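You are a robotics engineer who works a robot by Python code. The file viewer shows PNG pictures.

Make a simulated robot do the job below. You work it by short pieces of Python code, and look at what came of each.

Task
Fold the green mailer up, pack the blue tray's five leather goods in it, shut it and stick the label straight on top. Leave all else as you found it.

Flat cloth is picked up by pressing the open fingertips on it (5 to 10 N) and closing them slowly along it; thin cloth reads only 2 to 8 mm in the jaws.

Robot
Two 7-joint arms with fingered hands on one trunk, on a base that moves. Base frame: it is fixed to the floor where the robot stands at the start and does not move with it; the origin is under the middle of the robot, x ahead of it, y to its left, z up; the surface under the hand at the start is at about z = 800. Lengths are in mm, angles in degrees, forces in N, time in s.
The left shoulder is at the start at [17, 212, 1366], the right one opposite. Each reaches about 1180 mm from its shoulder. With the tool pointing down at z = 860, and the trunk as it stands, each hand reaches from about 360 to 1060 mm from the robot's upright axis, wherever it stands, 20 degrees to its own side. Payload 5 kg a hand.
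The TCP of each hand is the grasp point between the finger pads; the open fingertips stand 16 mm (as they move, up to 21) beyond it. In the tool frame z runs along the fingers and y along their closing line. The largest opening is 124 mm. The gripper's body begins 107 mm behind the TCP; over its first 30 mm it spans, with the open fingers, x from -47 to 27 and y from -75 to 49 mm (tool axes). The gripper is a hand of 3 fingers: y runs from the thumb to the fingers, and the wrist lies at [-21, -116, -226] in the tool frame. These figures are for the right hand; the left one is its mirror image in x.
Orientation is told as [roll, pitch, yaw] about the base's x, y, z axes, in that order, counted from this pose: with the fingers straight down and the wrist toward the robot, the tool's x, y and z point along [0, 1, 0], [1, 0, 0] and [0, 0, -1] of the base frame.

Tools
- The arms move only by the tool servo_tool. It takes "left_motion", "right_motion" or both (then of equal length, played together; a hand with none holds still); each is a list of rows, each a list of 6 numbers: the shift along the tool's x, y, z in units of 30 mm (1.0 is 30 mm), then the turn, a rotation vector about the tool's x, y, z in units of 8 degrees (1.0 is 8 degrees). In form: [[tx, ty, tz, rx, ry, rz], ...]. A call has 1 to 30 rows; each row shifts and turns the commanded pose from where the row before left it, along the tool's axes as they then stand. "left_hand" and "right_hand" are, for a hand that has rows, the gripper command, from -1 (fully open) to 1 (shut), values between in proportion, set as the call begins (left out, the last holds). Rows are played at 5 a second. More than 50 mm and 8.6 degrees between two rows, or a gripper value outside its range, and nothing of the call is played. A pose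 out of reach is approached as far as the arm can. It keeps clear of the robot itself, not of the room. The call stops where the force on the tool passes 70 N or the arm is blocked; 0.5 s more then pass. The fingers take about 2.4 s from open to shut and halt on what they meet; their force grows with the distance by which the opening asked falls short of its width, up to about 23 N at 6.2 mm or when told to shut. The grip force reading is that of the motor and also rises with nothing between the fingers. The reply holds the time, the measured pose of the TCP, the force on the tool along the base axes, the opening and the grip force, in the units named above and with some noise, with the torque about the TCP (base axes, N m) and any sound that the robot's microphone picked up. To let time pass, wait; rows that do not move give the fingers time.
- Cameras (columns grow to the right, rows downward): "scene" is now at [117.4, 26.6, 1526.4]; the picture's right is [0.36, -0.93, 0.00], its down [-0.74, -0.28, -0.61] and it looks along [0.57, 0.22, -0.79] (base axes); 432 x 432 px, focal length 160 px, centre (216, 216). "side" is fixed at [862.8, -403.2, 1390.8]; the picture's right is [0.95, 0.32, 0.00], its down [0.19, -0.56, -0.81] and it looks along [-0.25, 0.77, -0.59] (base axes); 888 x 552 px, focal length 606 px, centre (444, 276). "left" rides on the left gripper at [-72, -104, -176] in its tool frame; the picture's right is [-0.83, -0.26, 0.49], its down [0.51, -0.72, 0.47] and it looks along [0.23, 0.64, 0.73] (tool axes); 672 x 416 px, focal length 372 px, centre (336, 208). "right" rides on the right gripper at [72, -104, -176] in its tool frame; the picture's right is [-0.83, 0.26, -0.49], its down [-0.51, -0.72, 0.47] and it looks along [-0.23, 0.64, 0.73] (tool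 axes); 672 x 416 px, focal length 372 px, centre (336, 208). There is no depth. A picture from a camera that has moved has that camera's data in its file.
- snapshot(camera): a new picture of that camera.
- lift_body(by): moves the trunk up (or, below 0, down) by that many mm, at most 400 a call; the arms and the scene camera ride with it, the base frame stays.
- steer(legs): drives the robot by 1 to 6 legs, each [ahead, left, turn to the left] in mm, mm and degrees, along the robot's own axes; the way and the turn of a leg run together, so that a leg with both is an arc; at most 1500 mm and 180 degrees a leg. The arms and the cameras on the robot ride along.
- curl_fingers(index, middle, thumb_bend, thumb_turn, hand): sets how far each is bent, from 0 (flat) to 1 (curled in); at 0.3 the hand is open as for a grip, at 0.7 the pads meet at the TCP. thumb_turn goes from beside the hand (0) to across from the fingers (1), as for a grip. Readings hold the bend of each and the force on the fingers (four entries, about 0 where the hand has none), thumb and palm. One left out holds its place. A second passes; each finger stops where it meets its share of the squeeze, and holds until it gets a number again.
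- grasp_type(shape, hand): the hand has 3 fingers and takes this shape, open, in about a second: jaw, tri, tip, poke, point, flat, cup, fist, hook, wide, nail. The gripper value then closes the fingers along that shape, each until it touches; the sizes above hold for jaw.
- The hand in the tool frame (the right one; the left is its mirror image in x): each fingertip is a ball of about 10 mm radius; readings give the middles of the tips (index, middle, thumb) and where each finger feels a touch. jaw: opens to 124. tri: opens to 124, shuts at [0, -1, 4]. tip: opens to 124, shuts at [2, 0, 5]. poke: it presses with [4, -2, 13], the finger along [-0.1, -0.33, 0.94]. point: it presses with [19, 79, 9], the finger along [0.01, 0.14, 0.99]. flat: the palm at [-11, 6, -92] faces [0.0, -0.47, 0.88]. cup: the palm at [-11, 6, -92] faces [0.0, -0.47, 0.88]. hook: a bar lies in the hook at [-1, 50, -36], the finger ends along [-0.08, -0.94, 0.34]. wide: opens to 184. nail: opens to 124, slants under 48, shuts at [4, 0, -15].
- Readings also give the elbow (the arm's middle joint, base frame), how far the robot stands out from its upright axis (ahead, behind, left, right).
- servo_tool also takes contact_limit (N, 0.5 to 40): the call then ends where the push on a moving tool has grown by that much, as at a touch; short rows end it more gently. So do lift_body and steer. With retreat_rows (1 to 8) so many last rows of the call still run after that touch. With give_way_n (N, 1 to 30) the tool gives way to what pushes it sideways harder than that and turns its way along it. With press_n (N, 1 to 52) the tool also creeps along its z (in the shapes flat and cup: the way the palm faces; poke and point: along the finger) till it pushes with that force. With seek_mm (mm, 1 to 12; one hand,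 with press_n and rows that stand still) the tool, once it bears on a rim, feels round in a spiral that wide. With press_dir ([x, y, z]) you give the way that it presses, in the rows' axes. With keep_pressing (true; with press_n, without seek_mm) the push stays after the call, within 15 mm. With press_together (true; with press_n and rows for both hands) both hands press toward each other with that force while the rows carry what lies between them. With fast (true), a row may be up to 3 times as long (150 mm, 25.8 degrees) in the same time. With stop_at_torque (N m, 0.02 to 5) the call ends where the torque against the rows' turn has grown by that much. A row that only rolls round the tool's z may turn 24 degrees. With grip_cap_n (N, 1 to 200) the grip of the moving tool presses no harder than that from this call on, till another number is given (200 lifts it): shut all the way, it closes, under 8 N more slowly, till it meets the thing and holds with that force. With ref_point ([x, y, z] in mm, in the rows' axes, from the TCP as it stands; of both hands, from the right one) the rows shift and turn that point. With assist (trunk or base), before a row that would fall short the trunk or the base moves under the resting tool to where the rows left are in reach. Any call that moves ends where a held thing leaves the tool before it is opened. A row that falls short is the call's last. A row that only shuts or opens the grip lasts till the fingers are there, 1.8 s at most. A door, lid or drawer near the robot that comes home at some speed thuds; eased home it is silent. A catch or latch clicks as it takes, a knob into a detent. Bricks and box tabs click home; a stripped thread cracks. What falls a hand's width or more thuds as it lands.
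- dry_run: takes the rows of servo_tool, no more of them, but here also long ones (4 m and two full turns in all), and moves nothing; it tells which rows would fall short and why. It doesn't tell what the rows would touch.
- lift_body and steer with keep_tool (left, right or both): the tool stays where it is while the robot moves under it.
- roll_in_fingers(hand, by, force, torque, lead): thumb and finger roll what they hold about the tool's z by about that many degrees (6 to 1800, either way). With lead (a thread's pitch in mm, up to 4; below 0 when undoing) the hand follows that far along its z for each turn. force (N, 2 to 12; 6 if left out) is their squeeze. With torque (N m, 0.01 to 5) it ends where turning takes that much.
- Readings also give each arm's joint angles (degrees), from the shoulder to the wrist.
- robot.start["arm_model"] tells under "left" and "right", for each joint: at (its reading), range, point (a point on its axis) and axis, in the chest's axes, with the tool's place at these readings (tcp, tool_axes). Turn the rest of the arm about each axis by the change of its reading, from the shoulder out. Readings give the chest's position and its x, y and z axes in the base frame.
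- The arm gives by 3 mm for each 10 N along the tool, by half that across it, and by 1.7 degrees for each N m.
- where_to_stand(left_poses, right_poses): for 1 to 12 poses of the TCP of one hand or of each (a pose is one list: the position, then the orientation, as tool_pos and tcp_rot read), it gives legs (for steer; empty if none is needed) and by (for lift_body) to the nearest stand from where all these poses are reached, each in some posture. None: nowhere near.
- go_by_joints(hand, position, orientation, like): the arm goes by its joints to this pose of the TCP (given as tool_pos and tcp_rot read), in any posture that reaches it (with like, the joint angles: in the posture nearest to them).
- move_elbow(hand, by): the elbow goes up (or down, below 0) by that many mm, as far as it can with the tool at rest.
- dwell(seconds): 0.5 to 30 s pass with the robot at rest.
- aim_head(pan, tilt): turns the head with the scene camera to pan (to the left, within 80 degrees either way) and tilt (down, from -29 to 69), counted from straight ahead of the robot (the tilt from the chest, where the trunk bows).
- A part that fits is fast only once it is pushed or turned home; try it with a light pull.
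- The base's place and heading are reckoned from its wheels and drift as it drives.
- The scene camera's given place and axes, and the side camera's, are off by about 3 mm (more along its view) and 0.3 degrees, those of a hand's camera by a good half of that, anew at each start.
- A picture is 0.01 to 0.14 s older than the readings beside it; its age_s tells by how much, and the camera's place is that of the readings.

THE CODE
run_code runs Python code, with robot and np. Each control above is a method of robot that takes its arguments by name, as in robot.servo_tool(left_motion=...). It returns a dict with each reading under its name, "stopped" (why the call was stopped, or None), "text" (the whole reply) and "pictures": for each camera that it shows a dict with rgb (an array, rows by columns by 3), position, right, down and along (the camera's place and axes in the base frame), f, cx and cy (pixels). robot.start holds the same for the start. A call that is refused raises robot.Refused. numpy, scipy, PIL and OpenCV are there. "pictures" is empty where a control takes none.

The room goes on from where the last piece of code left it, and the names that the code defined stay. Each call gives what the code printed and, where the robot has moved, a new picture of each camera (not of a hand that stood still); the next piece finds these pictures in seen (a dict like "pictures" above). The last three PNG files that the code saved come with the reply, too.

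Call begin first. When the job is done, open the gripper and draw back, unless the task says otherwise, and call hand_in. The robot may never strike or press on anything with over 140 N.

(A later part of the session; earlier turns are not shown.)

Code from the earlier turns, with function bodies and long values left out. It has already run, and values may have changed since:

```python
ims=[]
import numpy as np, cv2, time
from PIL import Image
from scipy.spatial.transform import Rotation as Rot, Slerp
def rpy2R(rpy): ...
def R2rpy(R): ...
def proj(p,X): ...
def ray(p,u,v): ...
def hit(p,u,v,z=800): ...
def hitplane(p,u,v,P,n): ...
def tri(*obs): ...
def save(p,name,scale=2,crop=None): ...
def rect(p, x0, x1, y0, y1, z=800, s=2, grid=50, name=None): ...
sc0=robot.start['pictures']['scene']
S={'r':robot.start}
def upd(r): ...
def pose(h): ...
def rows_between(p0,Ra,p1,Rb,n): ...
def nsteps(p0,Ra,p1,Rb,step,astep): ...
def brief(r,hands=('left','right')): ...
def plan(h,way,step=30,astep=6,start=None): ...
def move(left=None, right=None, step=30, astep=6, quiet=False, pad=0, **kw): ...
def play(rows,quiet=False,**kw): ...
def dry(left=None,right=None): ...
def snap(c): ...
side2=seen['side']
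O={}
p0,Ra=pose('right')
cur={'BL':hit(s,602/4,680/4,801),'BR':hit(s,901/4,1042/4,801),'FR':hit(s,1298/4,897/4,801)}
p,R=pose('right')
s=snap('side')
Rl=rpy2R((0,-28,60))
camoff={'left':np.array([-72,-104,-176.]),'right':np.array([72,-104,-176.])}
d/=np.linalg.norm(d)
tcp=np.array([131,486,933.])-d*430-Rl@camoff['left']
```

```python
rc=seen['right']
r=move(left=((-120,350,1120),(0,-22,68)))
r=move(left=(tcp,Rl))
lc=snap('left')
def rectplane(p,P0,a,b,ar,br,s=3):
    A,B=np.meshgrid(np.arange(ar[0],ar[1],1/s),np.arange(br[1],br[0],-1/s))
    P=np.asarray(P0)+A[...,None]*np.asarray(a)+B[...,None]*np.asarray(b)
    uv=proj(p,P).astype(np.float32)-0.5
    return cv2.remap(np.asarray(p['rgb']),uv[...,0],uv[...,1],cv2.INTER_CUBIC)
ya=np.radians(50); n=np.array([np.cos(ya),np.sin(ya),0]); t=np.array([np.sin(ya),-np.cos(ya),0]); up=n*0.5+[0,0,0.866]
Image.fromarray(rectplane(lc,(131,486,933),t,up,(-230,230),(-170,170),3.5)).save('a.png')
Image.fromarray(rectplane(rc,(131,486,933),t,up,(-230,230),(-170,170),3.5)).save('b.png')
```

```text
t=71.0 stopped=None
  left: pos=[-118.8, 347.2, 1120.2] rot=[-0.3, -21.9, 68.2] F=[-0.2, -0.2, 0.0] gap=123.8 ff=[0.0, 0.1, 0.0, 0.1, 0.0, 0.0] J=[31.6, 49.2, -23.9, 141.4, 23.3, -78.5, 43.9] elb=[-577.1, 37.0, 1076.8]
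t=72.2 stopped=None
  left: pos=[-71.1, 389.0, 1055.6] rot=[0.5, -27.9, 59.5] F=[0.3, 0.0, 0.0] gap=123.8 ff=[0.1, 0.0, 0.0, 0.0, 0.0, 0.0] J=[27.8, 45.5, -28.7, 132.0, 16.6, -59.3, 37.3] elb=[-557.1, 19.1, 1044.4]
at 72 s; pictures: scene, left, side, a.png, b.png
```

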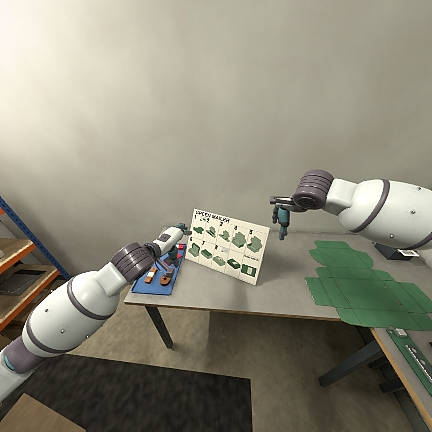

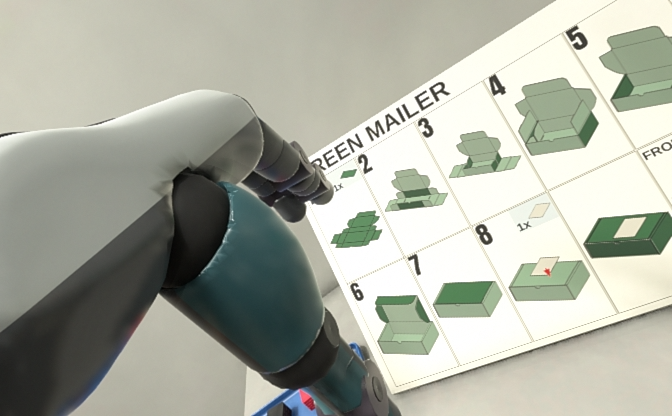

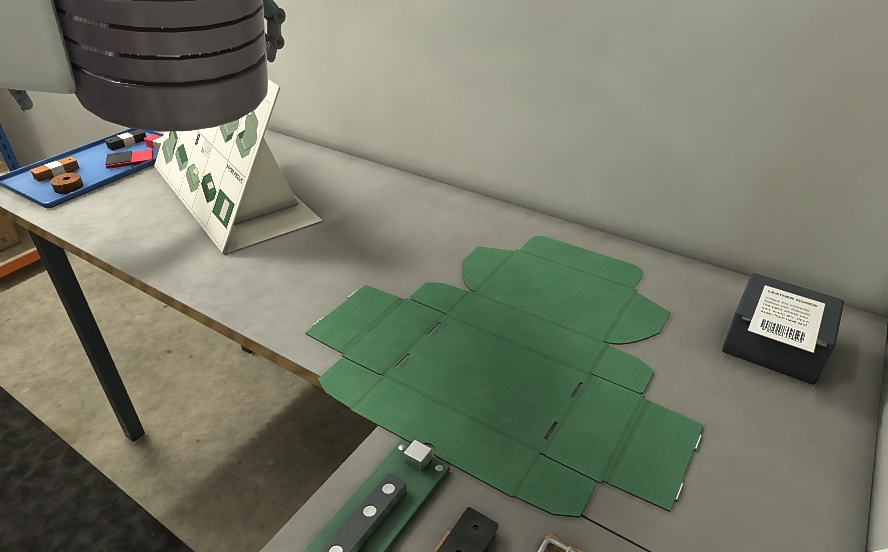

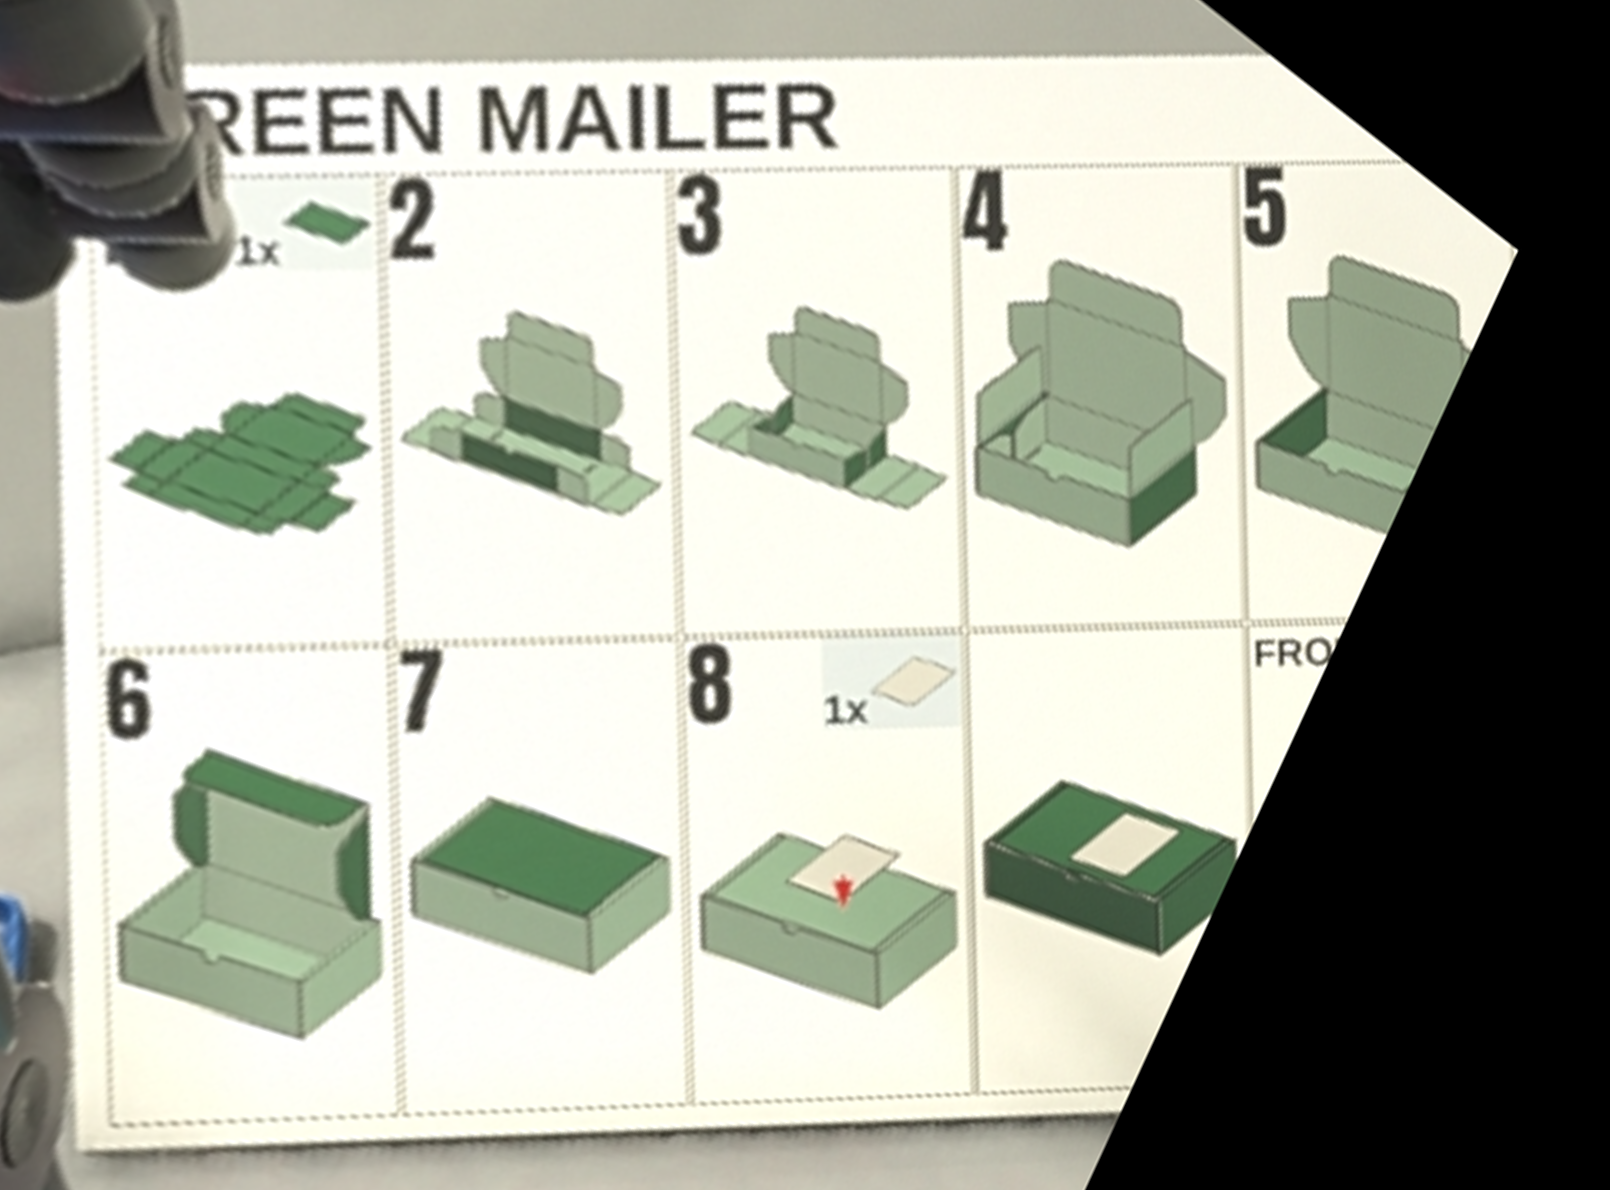

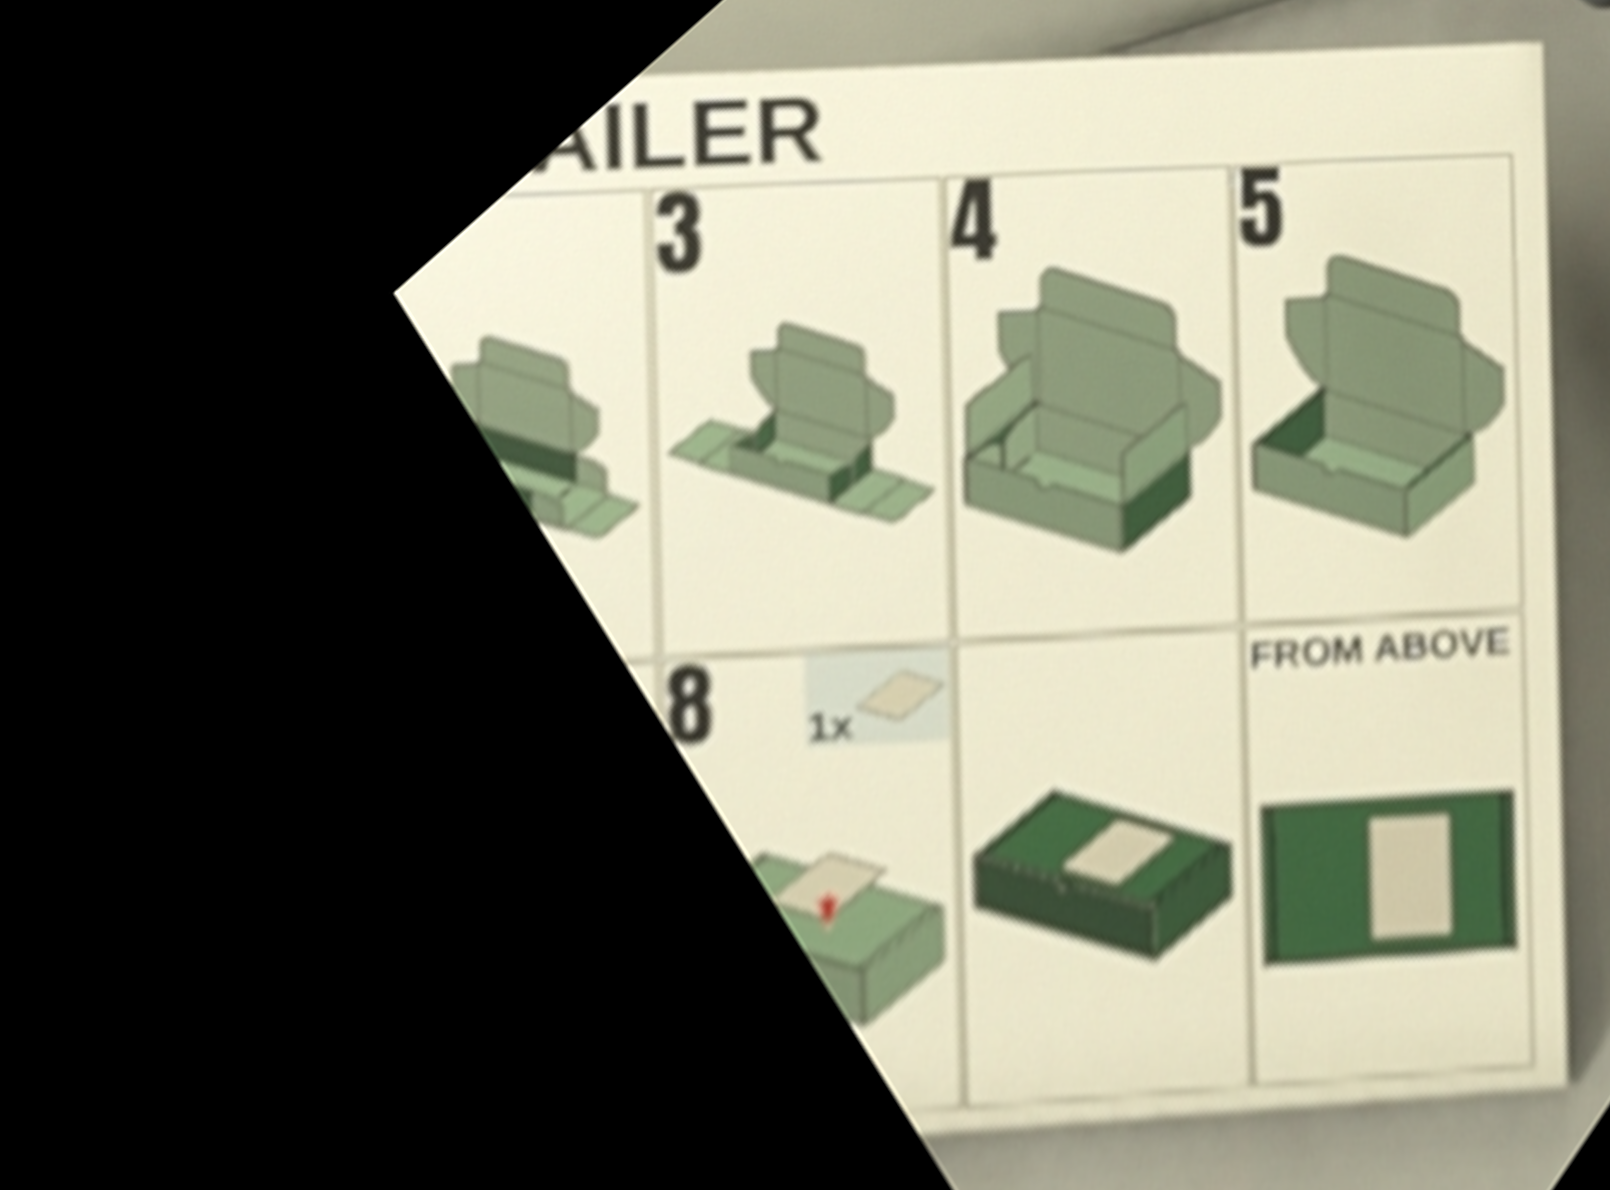

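```python
lib4 = r'''
def Rz(a): return Rot.from_euler('z',a,degrees=True).as_matrix()
def Rax(ax,a): ax=np.asarray(ax,float); return Rot.from_rotvec(ax/np.linalg.norm(ax)*np.radians(a)).as_matrix()
RW=Rz(14.5)
def o2r(X): return np.asarray(X,float)@S['TR'].T+S['Tt']
def r2o(X): return (np.asarray(X,float)-S['Tt'])@S['TR']
def pose(h):
    r=S['r']; return o2r(r[h+'_tool_pos']), S['TR']@rpy2R(r[h+'_tcp_rot'])
def conv(p,name):
    q=dict(p); R,t=(S.get('SR',RW),S.get('St',np.zeros(3))) if name=='side' else (S['TR'],S['Tt'])
    q['position']=R@np.asarray(p['position'])+t
    for k in('right','down','along'): q[k]=R@np.asarray(p[k])
    q['raw']=p; q['name']=name
    return q
def snap(c): return conv(robot.snapshot(camera=c)['pictures'][c],c)
def see(c): return conv(seen[c],c)
def tips(h):
    p,R=pose(h); return np.array(S['r'][h+'_fingertips'])@R.T+p
def base():
    x,y,hd=S['r']['robot x, y, heading']; P=o2r([x,y,0]); return P[:2],hd+np.degrees(np.arctan2(S['TR'][1,0],S['TR'][0,0]))
def brief(r,hands=('left','right')):
    s=f"t={r['time_s']} stopped={r['stopped']}"
    for h in hands:
        p,R=pose(h); F=S['TR']@np.array(r.get(h+'_mean force',r[h+'_ft_force']))
        s+=f"\n  {h}: pos={p.round(1).tolist()} rot={R2rpy(R).round(1).tolist()} F={F.round(1).tolist()} gap={r[h+'_finger_gap']} ff={r.get(h+'_finger forces')} J={np.round(r[h+'_joint angles']).astype(int).tolist()} elb={o2r(r[h+'_elbow']).round().astype(int).tolist()}"
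    for l in r['text'].split('\n'):
        if any(w in l for w in ('reach','sound','heard','click','thud','microphone','short')): s+='\n  !! '+l
    print(s)
def gobj(h,pos,rot,like=None):
    R=rpy2R(rot) if np.ndim(rot)==1 else rot
    a=dict(hand=h,position=[float(x) for x in r2o(pos)],orientation=[float(x) for x in R2rpy(S['TR'].T@R)])
    if like is not None: a['like']=[float(x) for x in like]
    r=upd(robot.go_by_joints(**a)); brief(r,(h,)); return r
def drive(u,v,hd,**kw):
    P,h0=base(); d=Rz(-h0)[:2,:2]@(np.array([u,v])-P)
    legs=[]
    if np.linalg.norm(d)>3: legs.append([float(d[0]),float(d[1]),0.])
    if abs(hd-h0)>1: legs.append([0.,0.,float(hd-h0)])
    r=upd(robot.steer(legs=legs,**kw)); brief(r); print('base',base()); return r
'''
open('lib4.py','w').write(lib4); exec(lib4)
c=np.array([-97,-411,0.]); S['TR']=RW@Rz(2.3); S['Tt']=RW@(c-Rz(2.3)@c)
print(base()); brief(S['r'])
# obstacles
sc=conv(sc0,'side')
print('dog card BL',hit(conv(ims[2],'side'),583/2.5,640/2.5,800).round(),'BR',hit(conv(ims[2],'side'),755/2.5,672/2.5,800).round(),'TL',hit(conv(ims[2],'side'),594/2.5,528/2.5,1063).round(),'TR',hit(conv(ims[2],'side'),770/2.5,546/2.5,1063).round())
r=move(left=((-200,270,1050),(0,-10,90)),right=((200,270,1030),(0,0,94)))
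r=upd(robot.move_elbow(hand='right',by=-200)); brief(r)
```

```text
(array([  -6.34968124, -252.69658971]), np.float64(94.0))
t=72.2 stopped=None
  left: pos=[-197.4, 351.1, 1055.6] rot=[0.5, -27.9, 76.3] F=[0.3, 0.1, 0.0] gap=123.8 ff=[0.1, 0.0, 0.0, 0.0, 0.0, 0.0] J=[28, 46, -29, 132, 17, -59, 37] elb=[-556, -143, 1044]
  right: pos=[202.9, 411.9, 1133.0] rot=[-0.2, 0.3, 86.9] F=[0.1, -0.3, -0.3] gap=80.7 ff=[0.0, 0.0, 0.1, 0.1, 0.0, 0.0] J=[85, 61, -72, 121, 52, -82, 66] elb=[589, 64, 1309]
dog card BL [924. 120. 800.] BR [ 920. -299.  800.] TL [1062.  127. 1063.] TR [1077. -296. 1063.]
t=74.0 stopped=None
  left: pos=[-199.0, 271.5, 1052.9] rot=[-0.4, -10.0, 90.0] F=[0.2, 0.5, 0.1] gap=123.8 ff=[0.1, 0.0, 0.0, 0.0, 0.0, 0.0] J=[32, 42, -30, 140, 20, -92, 46] elb=[-529, -108, 1036]
  right: pos=[200.5, 271.6, 1026.5] rot=[-0.2, 0.0, 93.9] F=[-0.0, 0.4, 0.4] gap=80.7 ff=[0.1, 0.0, 0.1, 0.1, 0.1, 0.0] J=[72, 71, -78, 138, 38, -74, 73] elb=[637, -21, 1287]
t=76.7 stopped=None
  left: pos=[-199.1, 272.2, 1053.7] rot=[-0.4, -10.0, 90.0] F=[0.0, -0.5, -0.1] gap=123.8 ff=[0.0, 0.0, 0.0, 0.1, 0.1, 0.0] J=[32, 42, -30, 140, 20, -92, 46] elb=[-529, -108, 1036]
  right: pos=[200.7, 271.3, 1027.7] rot=[-0.1, -0.1, 94.3] F=[-0.3, 0.3, -0.9] gap=80.7 ff=[0.0, 0.0, 0.0, 0.1, 0.0, 0.1] J=[27, 53, -24, 138, 33, -91, 50] elb=[570, -76, 1093]
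at 77 s; pictures: scene, right, left, side
```

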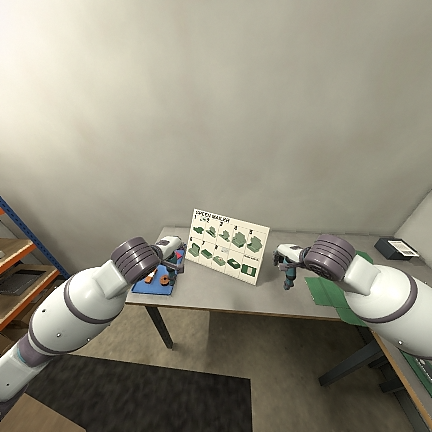

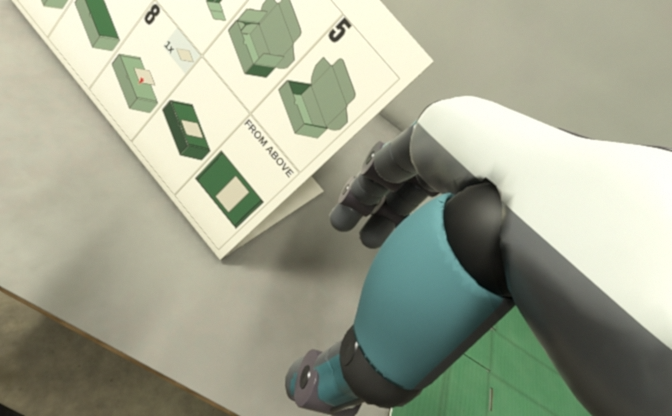

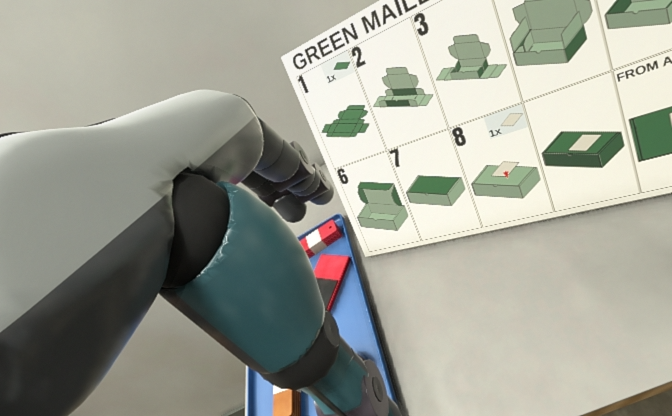

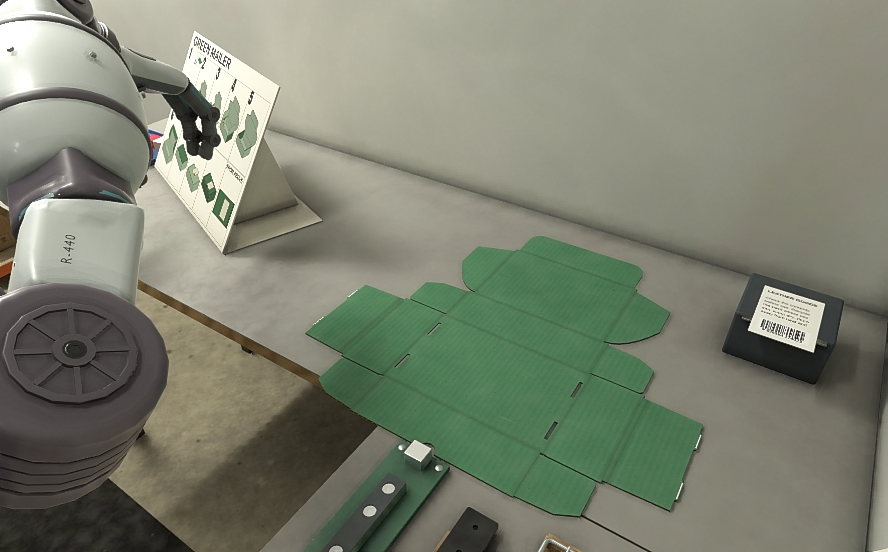

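```python
r=upd(robot.move_elbow(hand='right',by=-70)); brief(r,('right',))
r=upd(robot.steer(legs=[[0,0,-18]])); brief(r); print(base())
r=drive(280,-260,base()[1])
r=upd(robot.aim_head(pan=-5,tilt=45))
```

```text
t=77.7 stopped=None
  right: pos=[200.5, 271.3, 1027.5] rot=[-0.1, -0.1, 94.3] F=[-0.0, -0.5, 0.3] gap=80.7 ff=[0.1, 0.0, 0.0, 0.1, 0.1, 0.1] J=[22, 42, -14, 138, 29, -97, 39] elb=[514, -92, 1021]
t=79.3 stopped=None
  left: pos=[-30.8, 306.9, 1054.6] rot=[-0.3, -9.9, 72.2] F=[-0.7, -0.5, 0.8] gap=123.8 ff=[0.1, 0.1, 0.0, 0.0, 0.0, 0.1] J=[32, 42, -30, 140, 20, -92, 46] elb=[-463, 47, 1036]
  right: pos=[349.0, 184.0, 1027.2] rot=[-0.2, 0.1, 76.6] F=[0.0, 0.2, 0.4] gap=80.7 ff=[0.0, 0.1, 0.1, 0.0, 0.0, 0.0] J=[22, 43, -14, 138, 29, -97, 39] elb=[539, -257, 1020]
(array([  -2.70284473, -251.28216986]), np.float64(76.8))
t=82.7 stopped=None
  left: pos=[247.4, 296.5, 1052.7] rot=[-0.2, -9.8, 72.0] F=[-0.4, -0.7, 0.7] gap=123.8 ff=[0.1, 0.0, 0.1, 0.1, 0.1, 0.0] J=[32, 42, -30, 140, 20, -92, 46] elb=[-186, 36, 1036]
  right: pos=[628.6, 173.4, 1027.1] rot=[-0.1, 0.0, 76.3] F=[0.3, -0.0, -0.5] gap=80.7 ff=[0.1, 0.0, 0.0, 0.1, 0.0, 0.0] J=[22, 43, -14, 138, 29, -97, 39] elb=[814, -269, 1021]
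base (array([ 274.29028606, -261.56105553]), np.float64(76.19999999999999))
at 84 s; pictures: scene, right, left, side
```

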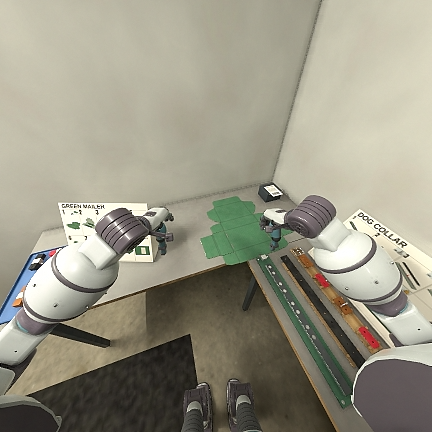

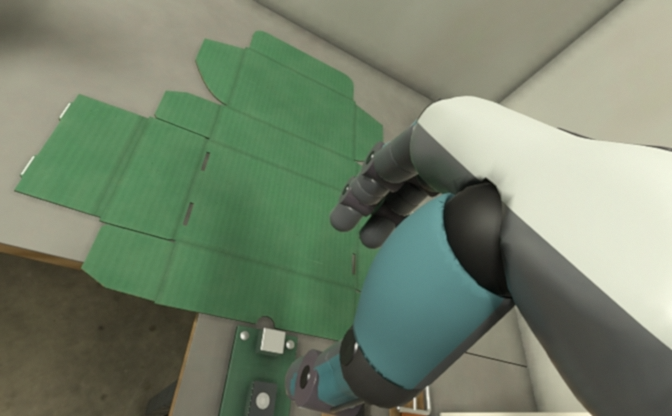

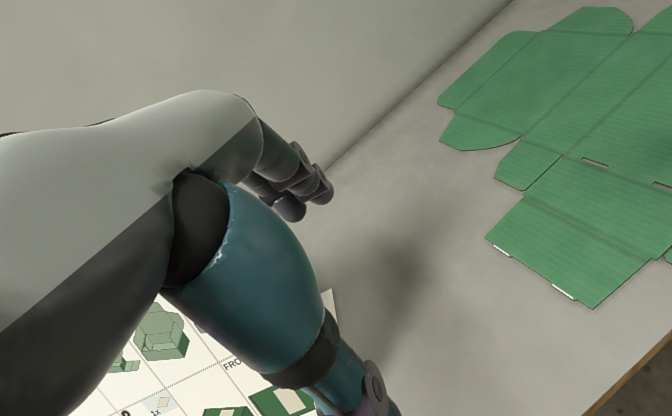

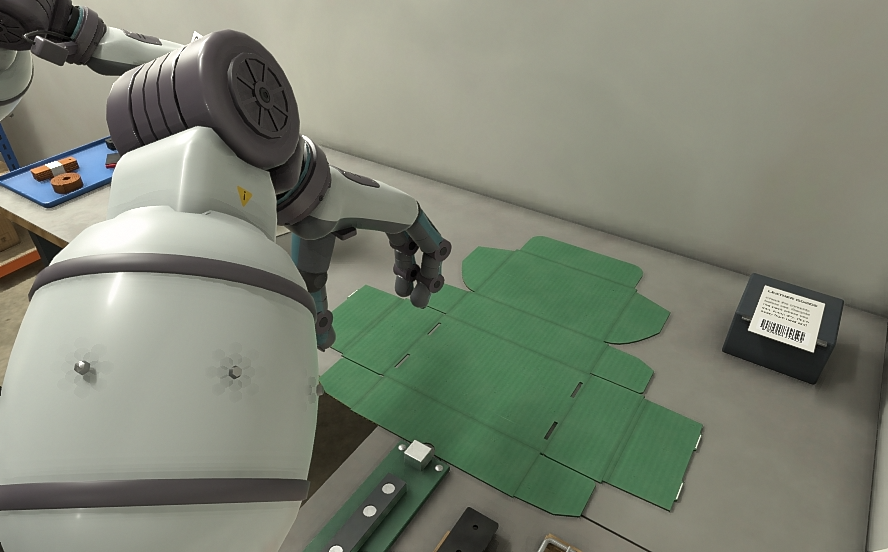

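```python
sideR=conv(side2,'side')
rect(sideR,370,970,170,770,z=802,s=2.5,name='a.png')
rect(see('right'),370,970,170,770,z=802,s=2.5,name='b.png')
rect(see('left'),370,970,170,770,z=802,s=2.5,name='c.png');
```

```text
at 84 s; pictures: a.png, b.png, c.png
```

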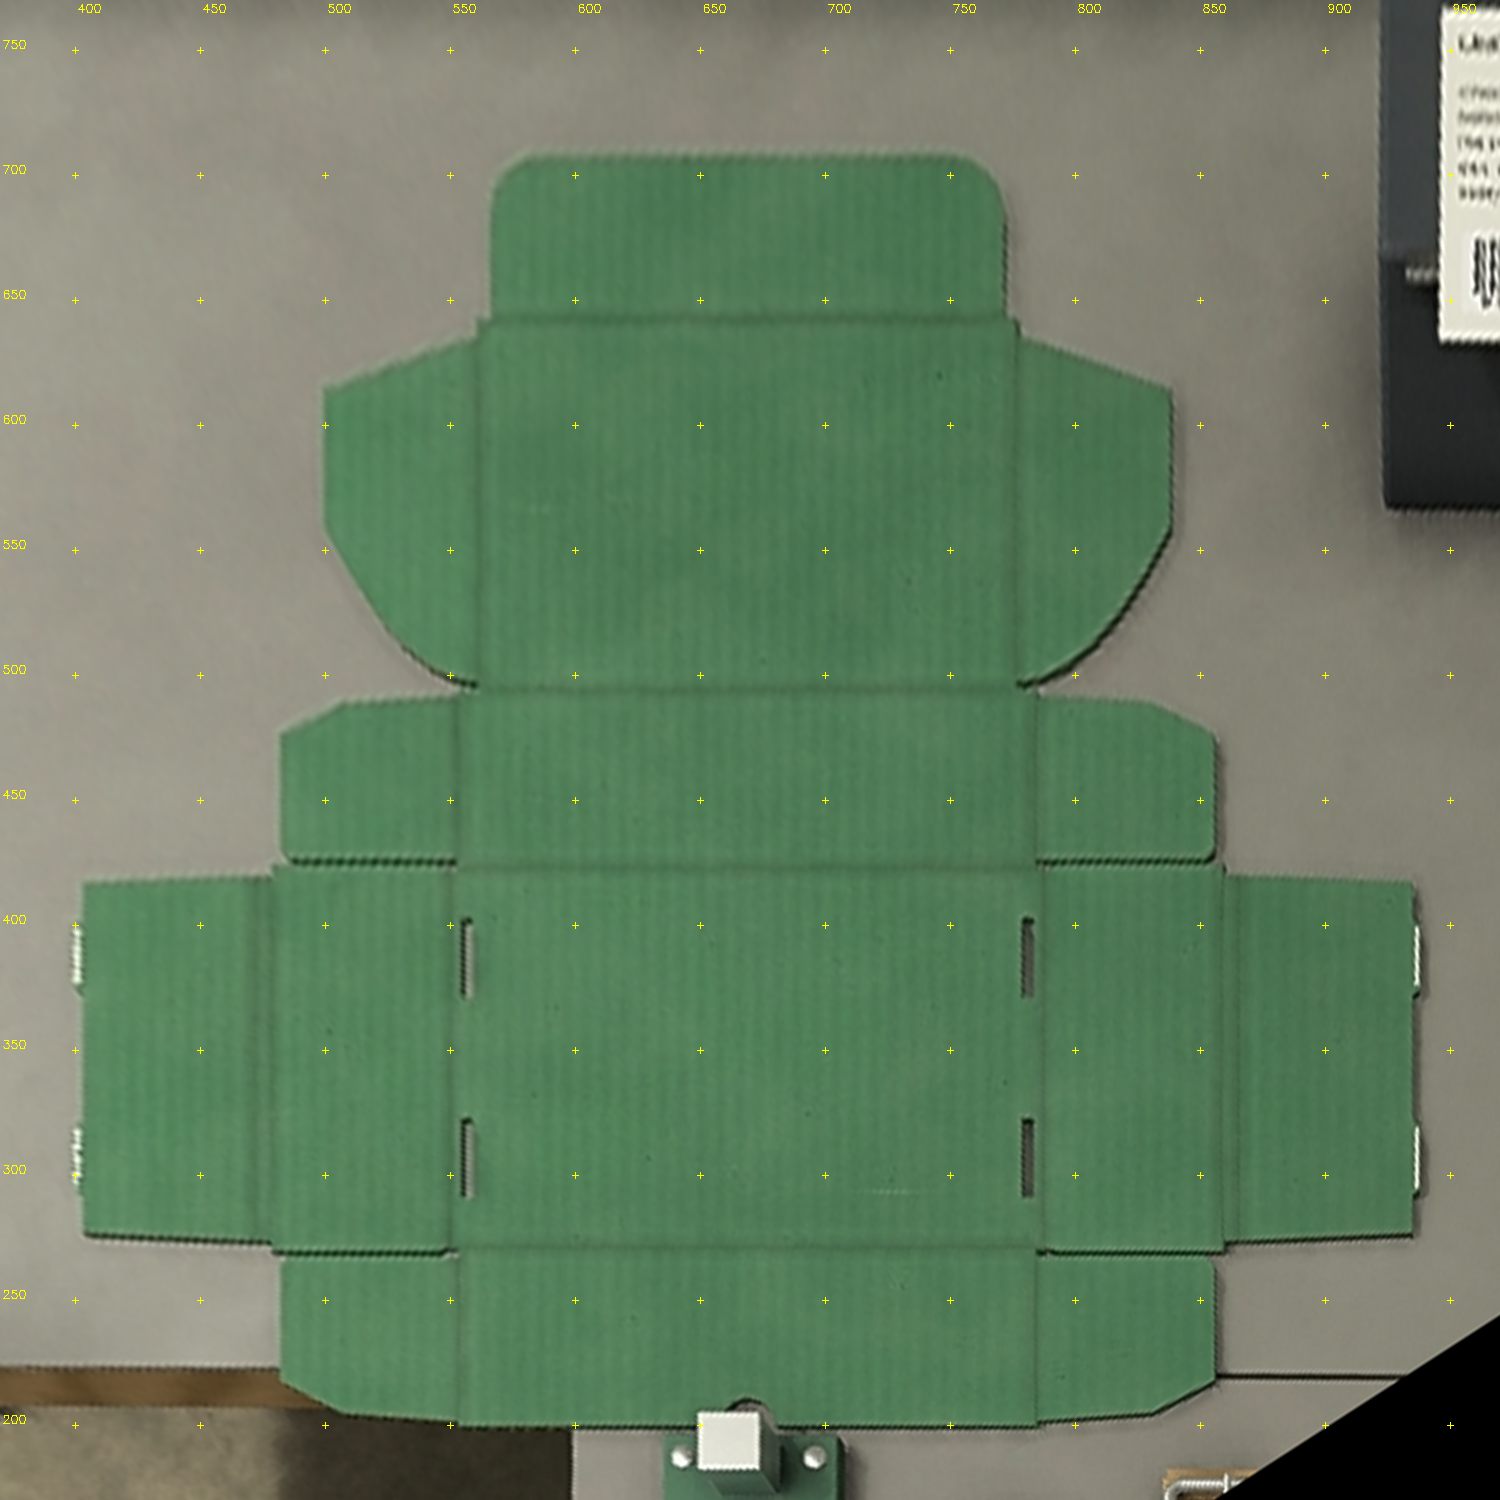

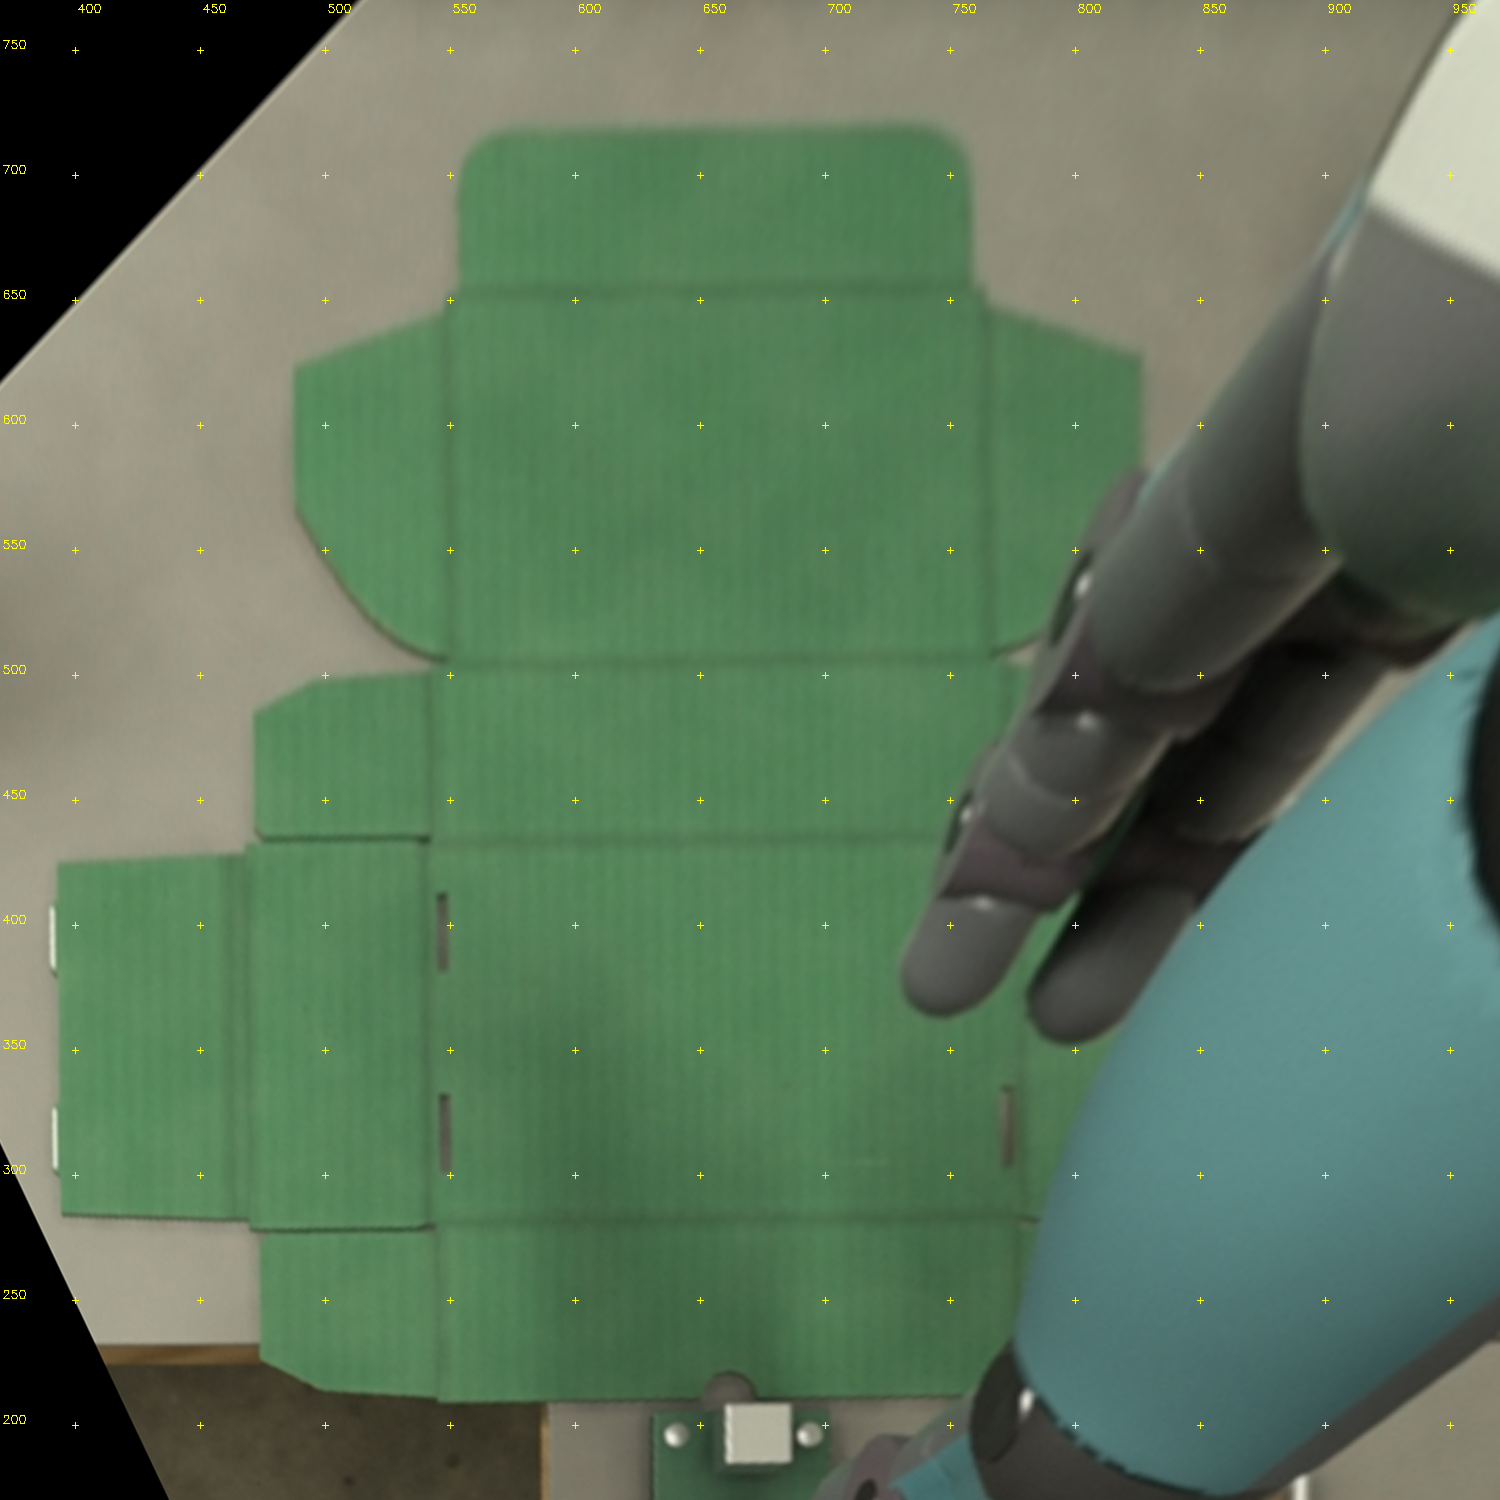

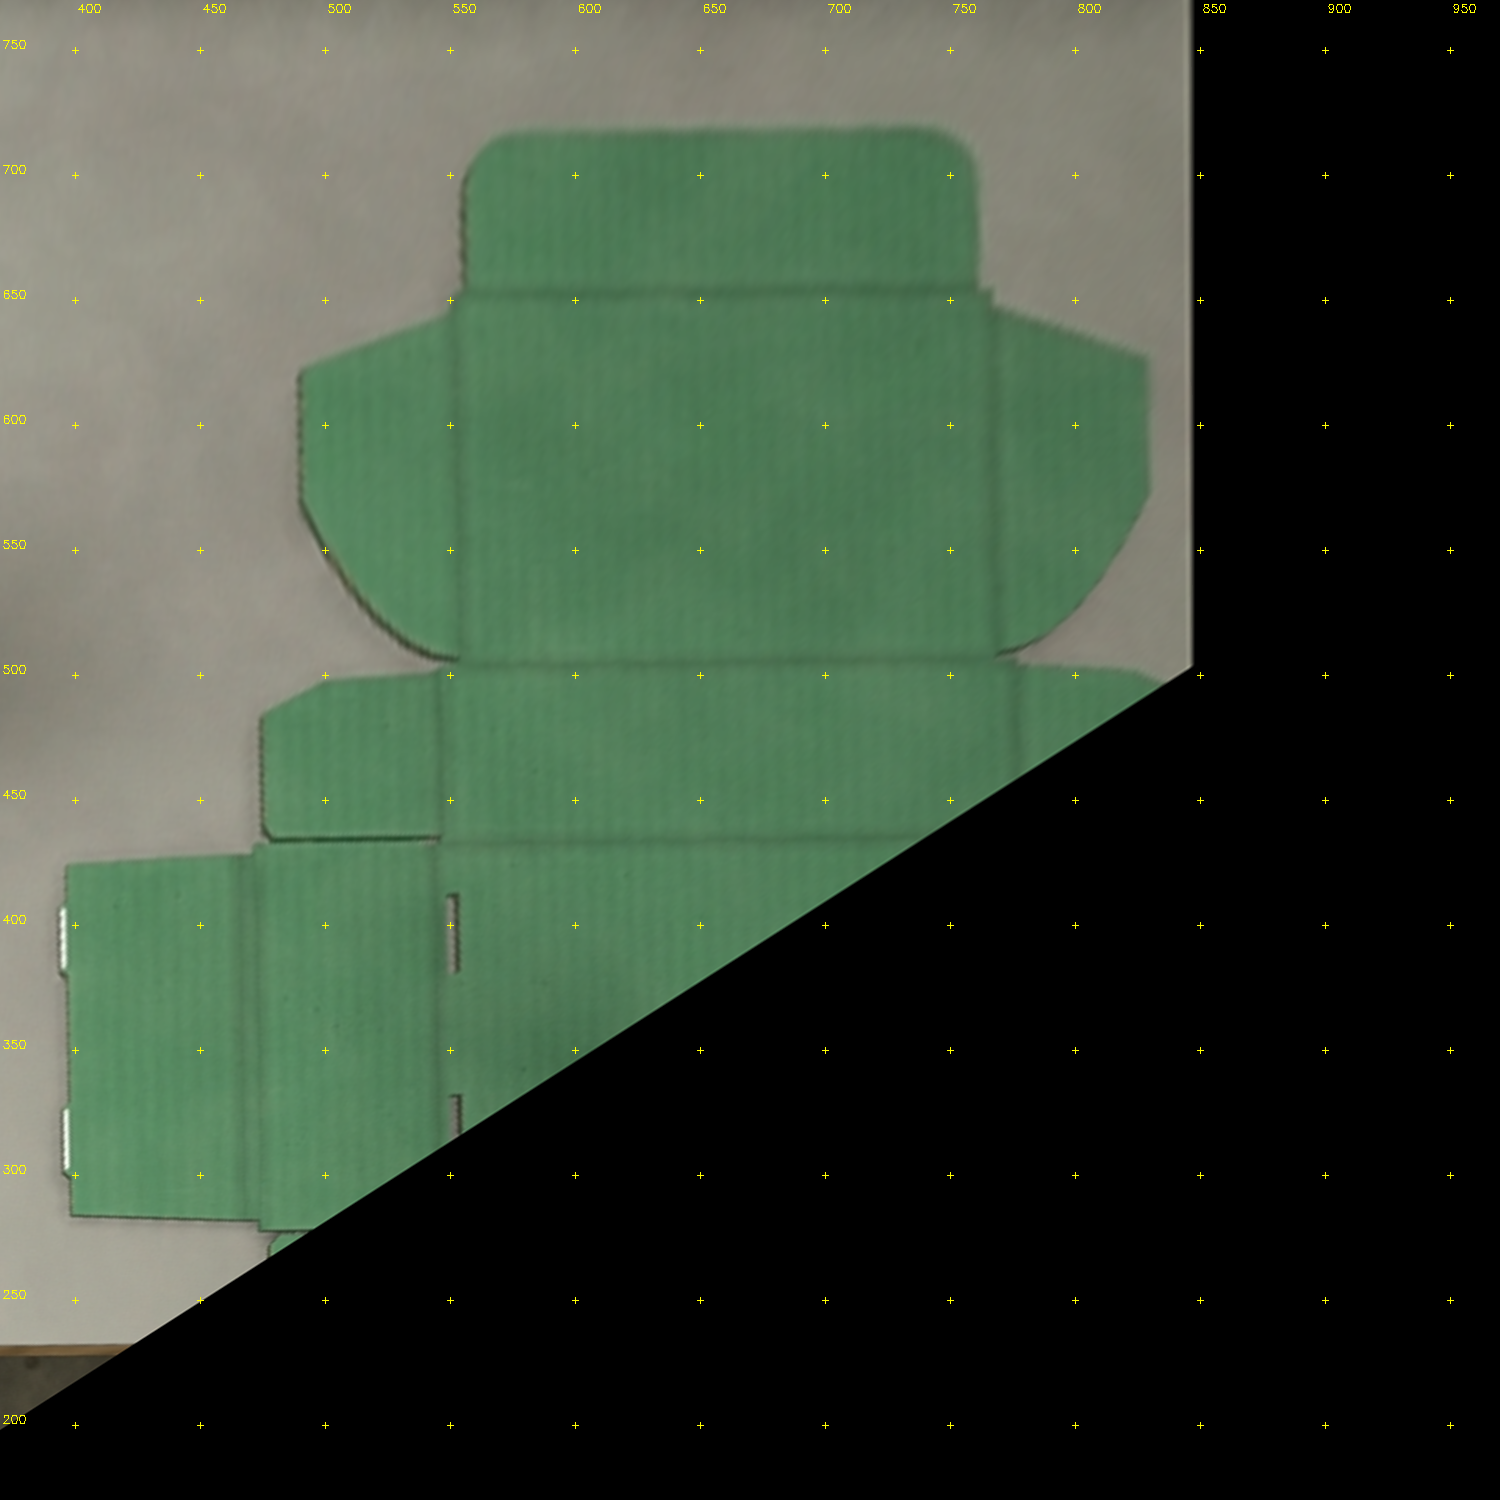

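```python
lib5 = r'''
def fixT(seen_at,true_at,dyaw):
    a=np.array([*seen_at[:2],0.]);b=np.array([*true_at[:2],0.]);R=Rz(dyaw)
    S['TR']=R@S['TR']; S['Tt']=R@(S['Tt']-a)+b
ZT=802.0
B={'u':669.,'v':347.3,'yaw':0.,'z':ZT}
ANG=dict(F=0,K=0,FL=0,FR=0,KL=0,KR=0,L=0,R=0,L1=0,L2=0,R1=0,R2=0,lid=0,DL=0,DR=0,T=0)
def Hm(R=np.eye(3),t=(0,0,0)):
    M=np.eye(4);M[:3,:3]=R;M[:3,3]=t;return M
def hinge(P,ax,a):
    R=Rax(ax,a);P=np.array(P,float);return Hm(R,P-R@P)
def panels(A=None,b=None):
    A={**ANG,**(A or {})}; b={**B,**(b or {})}
    M0=Hm(Rz(b['yaw']),(b['u'],b['v'],b['z']))
    if 'M' in b: M0=b['M']
    out={}
    def add(n,M,pts): out[n]=(M,np.array([[x,y,0,1.] for x,y in pts]))
    add('base',M0,[(-117.5,-75.7),(117.5,-75.7),(117.5,75.7),(-117.5,75.7)])
    for s,sn in((-1,'L'),(1,'R')):
        for t in(-1,1): add('slot'+sn+str(t),M0,[(s*110,t*25),(s*114.5,t*25),(s*114.5,t*56),(s*110,t*56)])
    for t,n in((-1,'F'),(1,'K')):
        M=M0@hinge((0,t*75.7,0),(t,0,0),A[n]); add(n,M,[(-115.5,t*75.7),(115.5,t*75.7),(115.5,t*147),(-115.5,t*147)])
        for s,sn in((-1,'L'),(1,'R')):
            add(n+sn,M@hinge((s*115.5,0,0),(0,-s,0),A[n+sn]),[(s*115.5,t*79.5),(s*183,t*79.5),(s*187,t*83),(s*187,t*129),(s*162,t*141.5),(s*115.5,t*144.5)])
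    ML=M@hinge((0,146.7,0),(1,0,0),A['lid']); add('lid',ML,[(-107.7,146.7),(107.7,146.7),(107.7,294.7),(-107.7,294.7)])
    add('T',ML@hinge((0,294.7,0),(1,0,0),A['T']),[(-102.7,294.7),(102.7,294.7),(102.7,341),(97,355),(83,360.7),(-83,360.7),(-97,355),(-102.7,341)])
    for s,sn in((-1,'L'),(1,'R')):
        add('D'+sn,ML@hinge((s*107.7,0,0),(0,-s,0),A['D'+sn]),[(s*107.7,149.5),(s*122,153),(s*138,164),(s*155,186),(s*169,213),(s*169,267),(s*107.7,287.5)])
        M=M0@hinge((s*117.5,0,0),(0,-s,0),A[sn]); add(sn,M,[(s*117.5,-77),(s*190.3,-77),(s*190.3,77),(s*117.5,77)])
        M=M@hinge((s*190.3,0,0),(0,-s,0),A[sn+'1']); add(sn+'1',M,[(s*190.3,-73),(s*197,-73),(s*197,73),(s*190.3,73)])
        M=M@hinge((s*197,0,0),(0,-s,0),A[sn+'2']); add(sn+'2',M,[(s*197,-73),(s*266,-70),(s*266,70),(s*197,73)])
    return {n:(P@M.T)[:,:3] for n,(M,P) in out.items()}
def bx(a,b,z=0): return Rz(B['yaw'])@np.array([a,b,z],float)+[B['u'],B['v'],B['z']]
def inb(X): return (np.asarray(X,float)-[B['u'],B['v'],B['z']])@Rz(B['yaw'])
def bR(roll=0,pitch=0,yaw=90): return Rz(B['yaw'])@rpy2R((roll,pitch,yaw))
def over(p,name=None,scale=2,crop=None,A=None,b=None,pts=(),wire=True):
    im=np.asarray(p['rgb']); x0,y0=(crop[0],crop[1]) if crop else (0,0)
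    if crop: im=im[crop[1]:crop[3],crop[0]:crop[2]]
    im=cv2.resize(im,None,fx=scale,fy=scale,interpolation=cv2.INTER_CUBIC)
    f=lambda X:((proj(p,X)-[x0,y0])*scale-0.5)
    if wire:
        for n,P in panels(A,b).items():
            if ((P-p['position'])@p['along']).min()<20: continue
            cv2.polylines(im,[np.round(f(P)*8).astype(np.int32)],True,(255,60,60),1,cv2.LINE_AA,3)
    for X in pts:
        q=f(np.array(X)); cv2.drawMarker(im,(int(q[0]),int(q[1])),(255,255,0),cv2.MARKER_CROSS,12,1)
    if name: Image.fromarray(im).save(name)
    return im
def shape(h,s): r=upd(robot.grasp_type(shape=s,hand=h)); return r
def grip(h,v,n=1,**kw): return play({h:[[0]*6]*n},**{h+'_hand':v},**kw)
'''
open('lib5.py','w').write(lib5); exec(lib5)
fixT((549.5,316.8),(556.6,307),-0.6)
r=move(right=((700,300,960),(0,0,90)))
r=shape('right','nail'); print(r['right_fingertips'],r['right_bend'])
r=grip('right',0.4,3); print(r['right_fingertips'],r['right_bend'],r['right_finger_gap'])
s=snap('side'); over(s,'a.png',2); save(snap('right'),'b.png',2)
```

```text
t=85.5 stopped=None
  right: pos=[698.8, 299.6, 959.9] rot=[0.0, -0.1, 90.0] F=[0.6, -0.2, -0.6] gap=80.7 ff=[0.0, 0.0, 0.0, 0.1, 0.0, 0.0] J=[31, 40, -19, 112, 38, -78, 16] elb=[815, -219, 1034]
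[[-0.3, 70.2, 3.0], [-13.0, -4.3, -50.7], [-0.4, -71.6, 2.5]] [0.32, 0.9, 0.34, 0.98]
t=88.7 stopped=None
  right: pos=[699.0, 299.9, 959.6] rot=[0.0, -0.2, 89.9] F=[-0.1, 0.0, 0.1] gap=37.5 ff=[0.0, 0.1, 0.0, 0.0, 0.0, 0.0] J=[31, 40, -19, 112, 38, -78, 16] elb=[818, -222, 1030]
[[3.9, 28.6, -14.2], [-13.0, -3.9, -57.5], [1.7, -29.8, -15.7]] [0.69, 0.93, 0.5, 1.0] 37.5
at 89 s; pictures: scene, right, side, a.png, b.png
```

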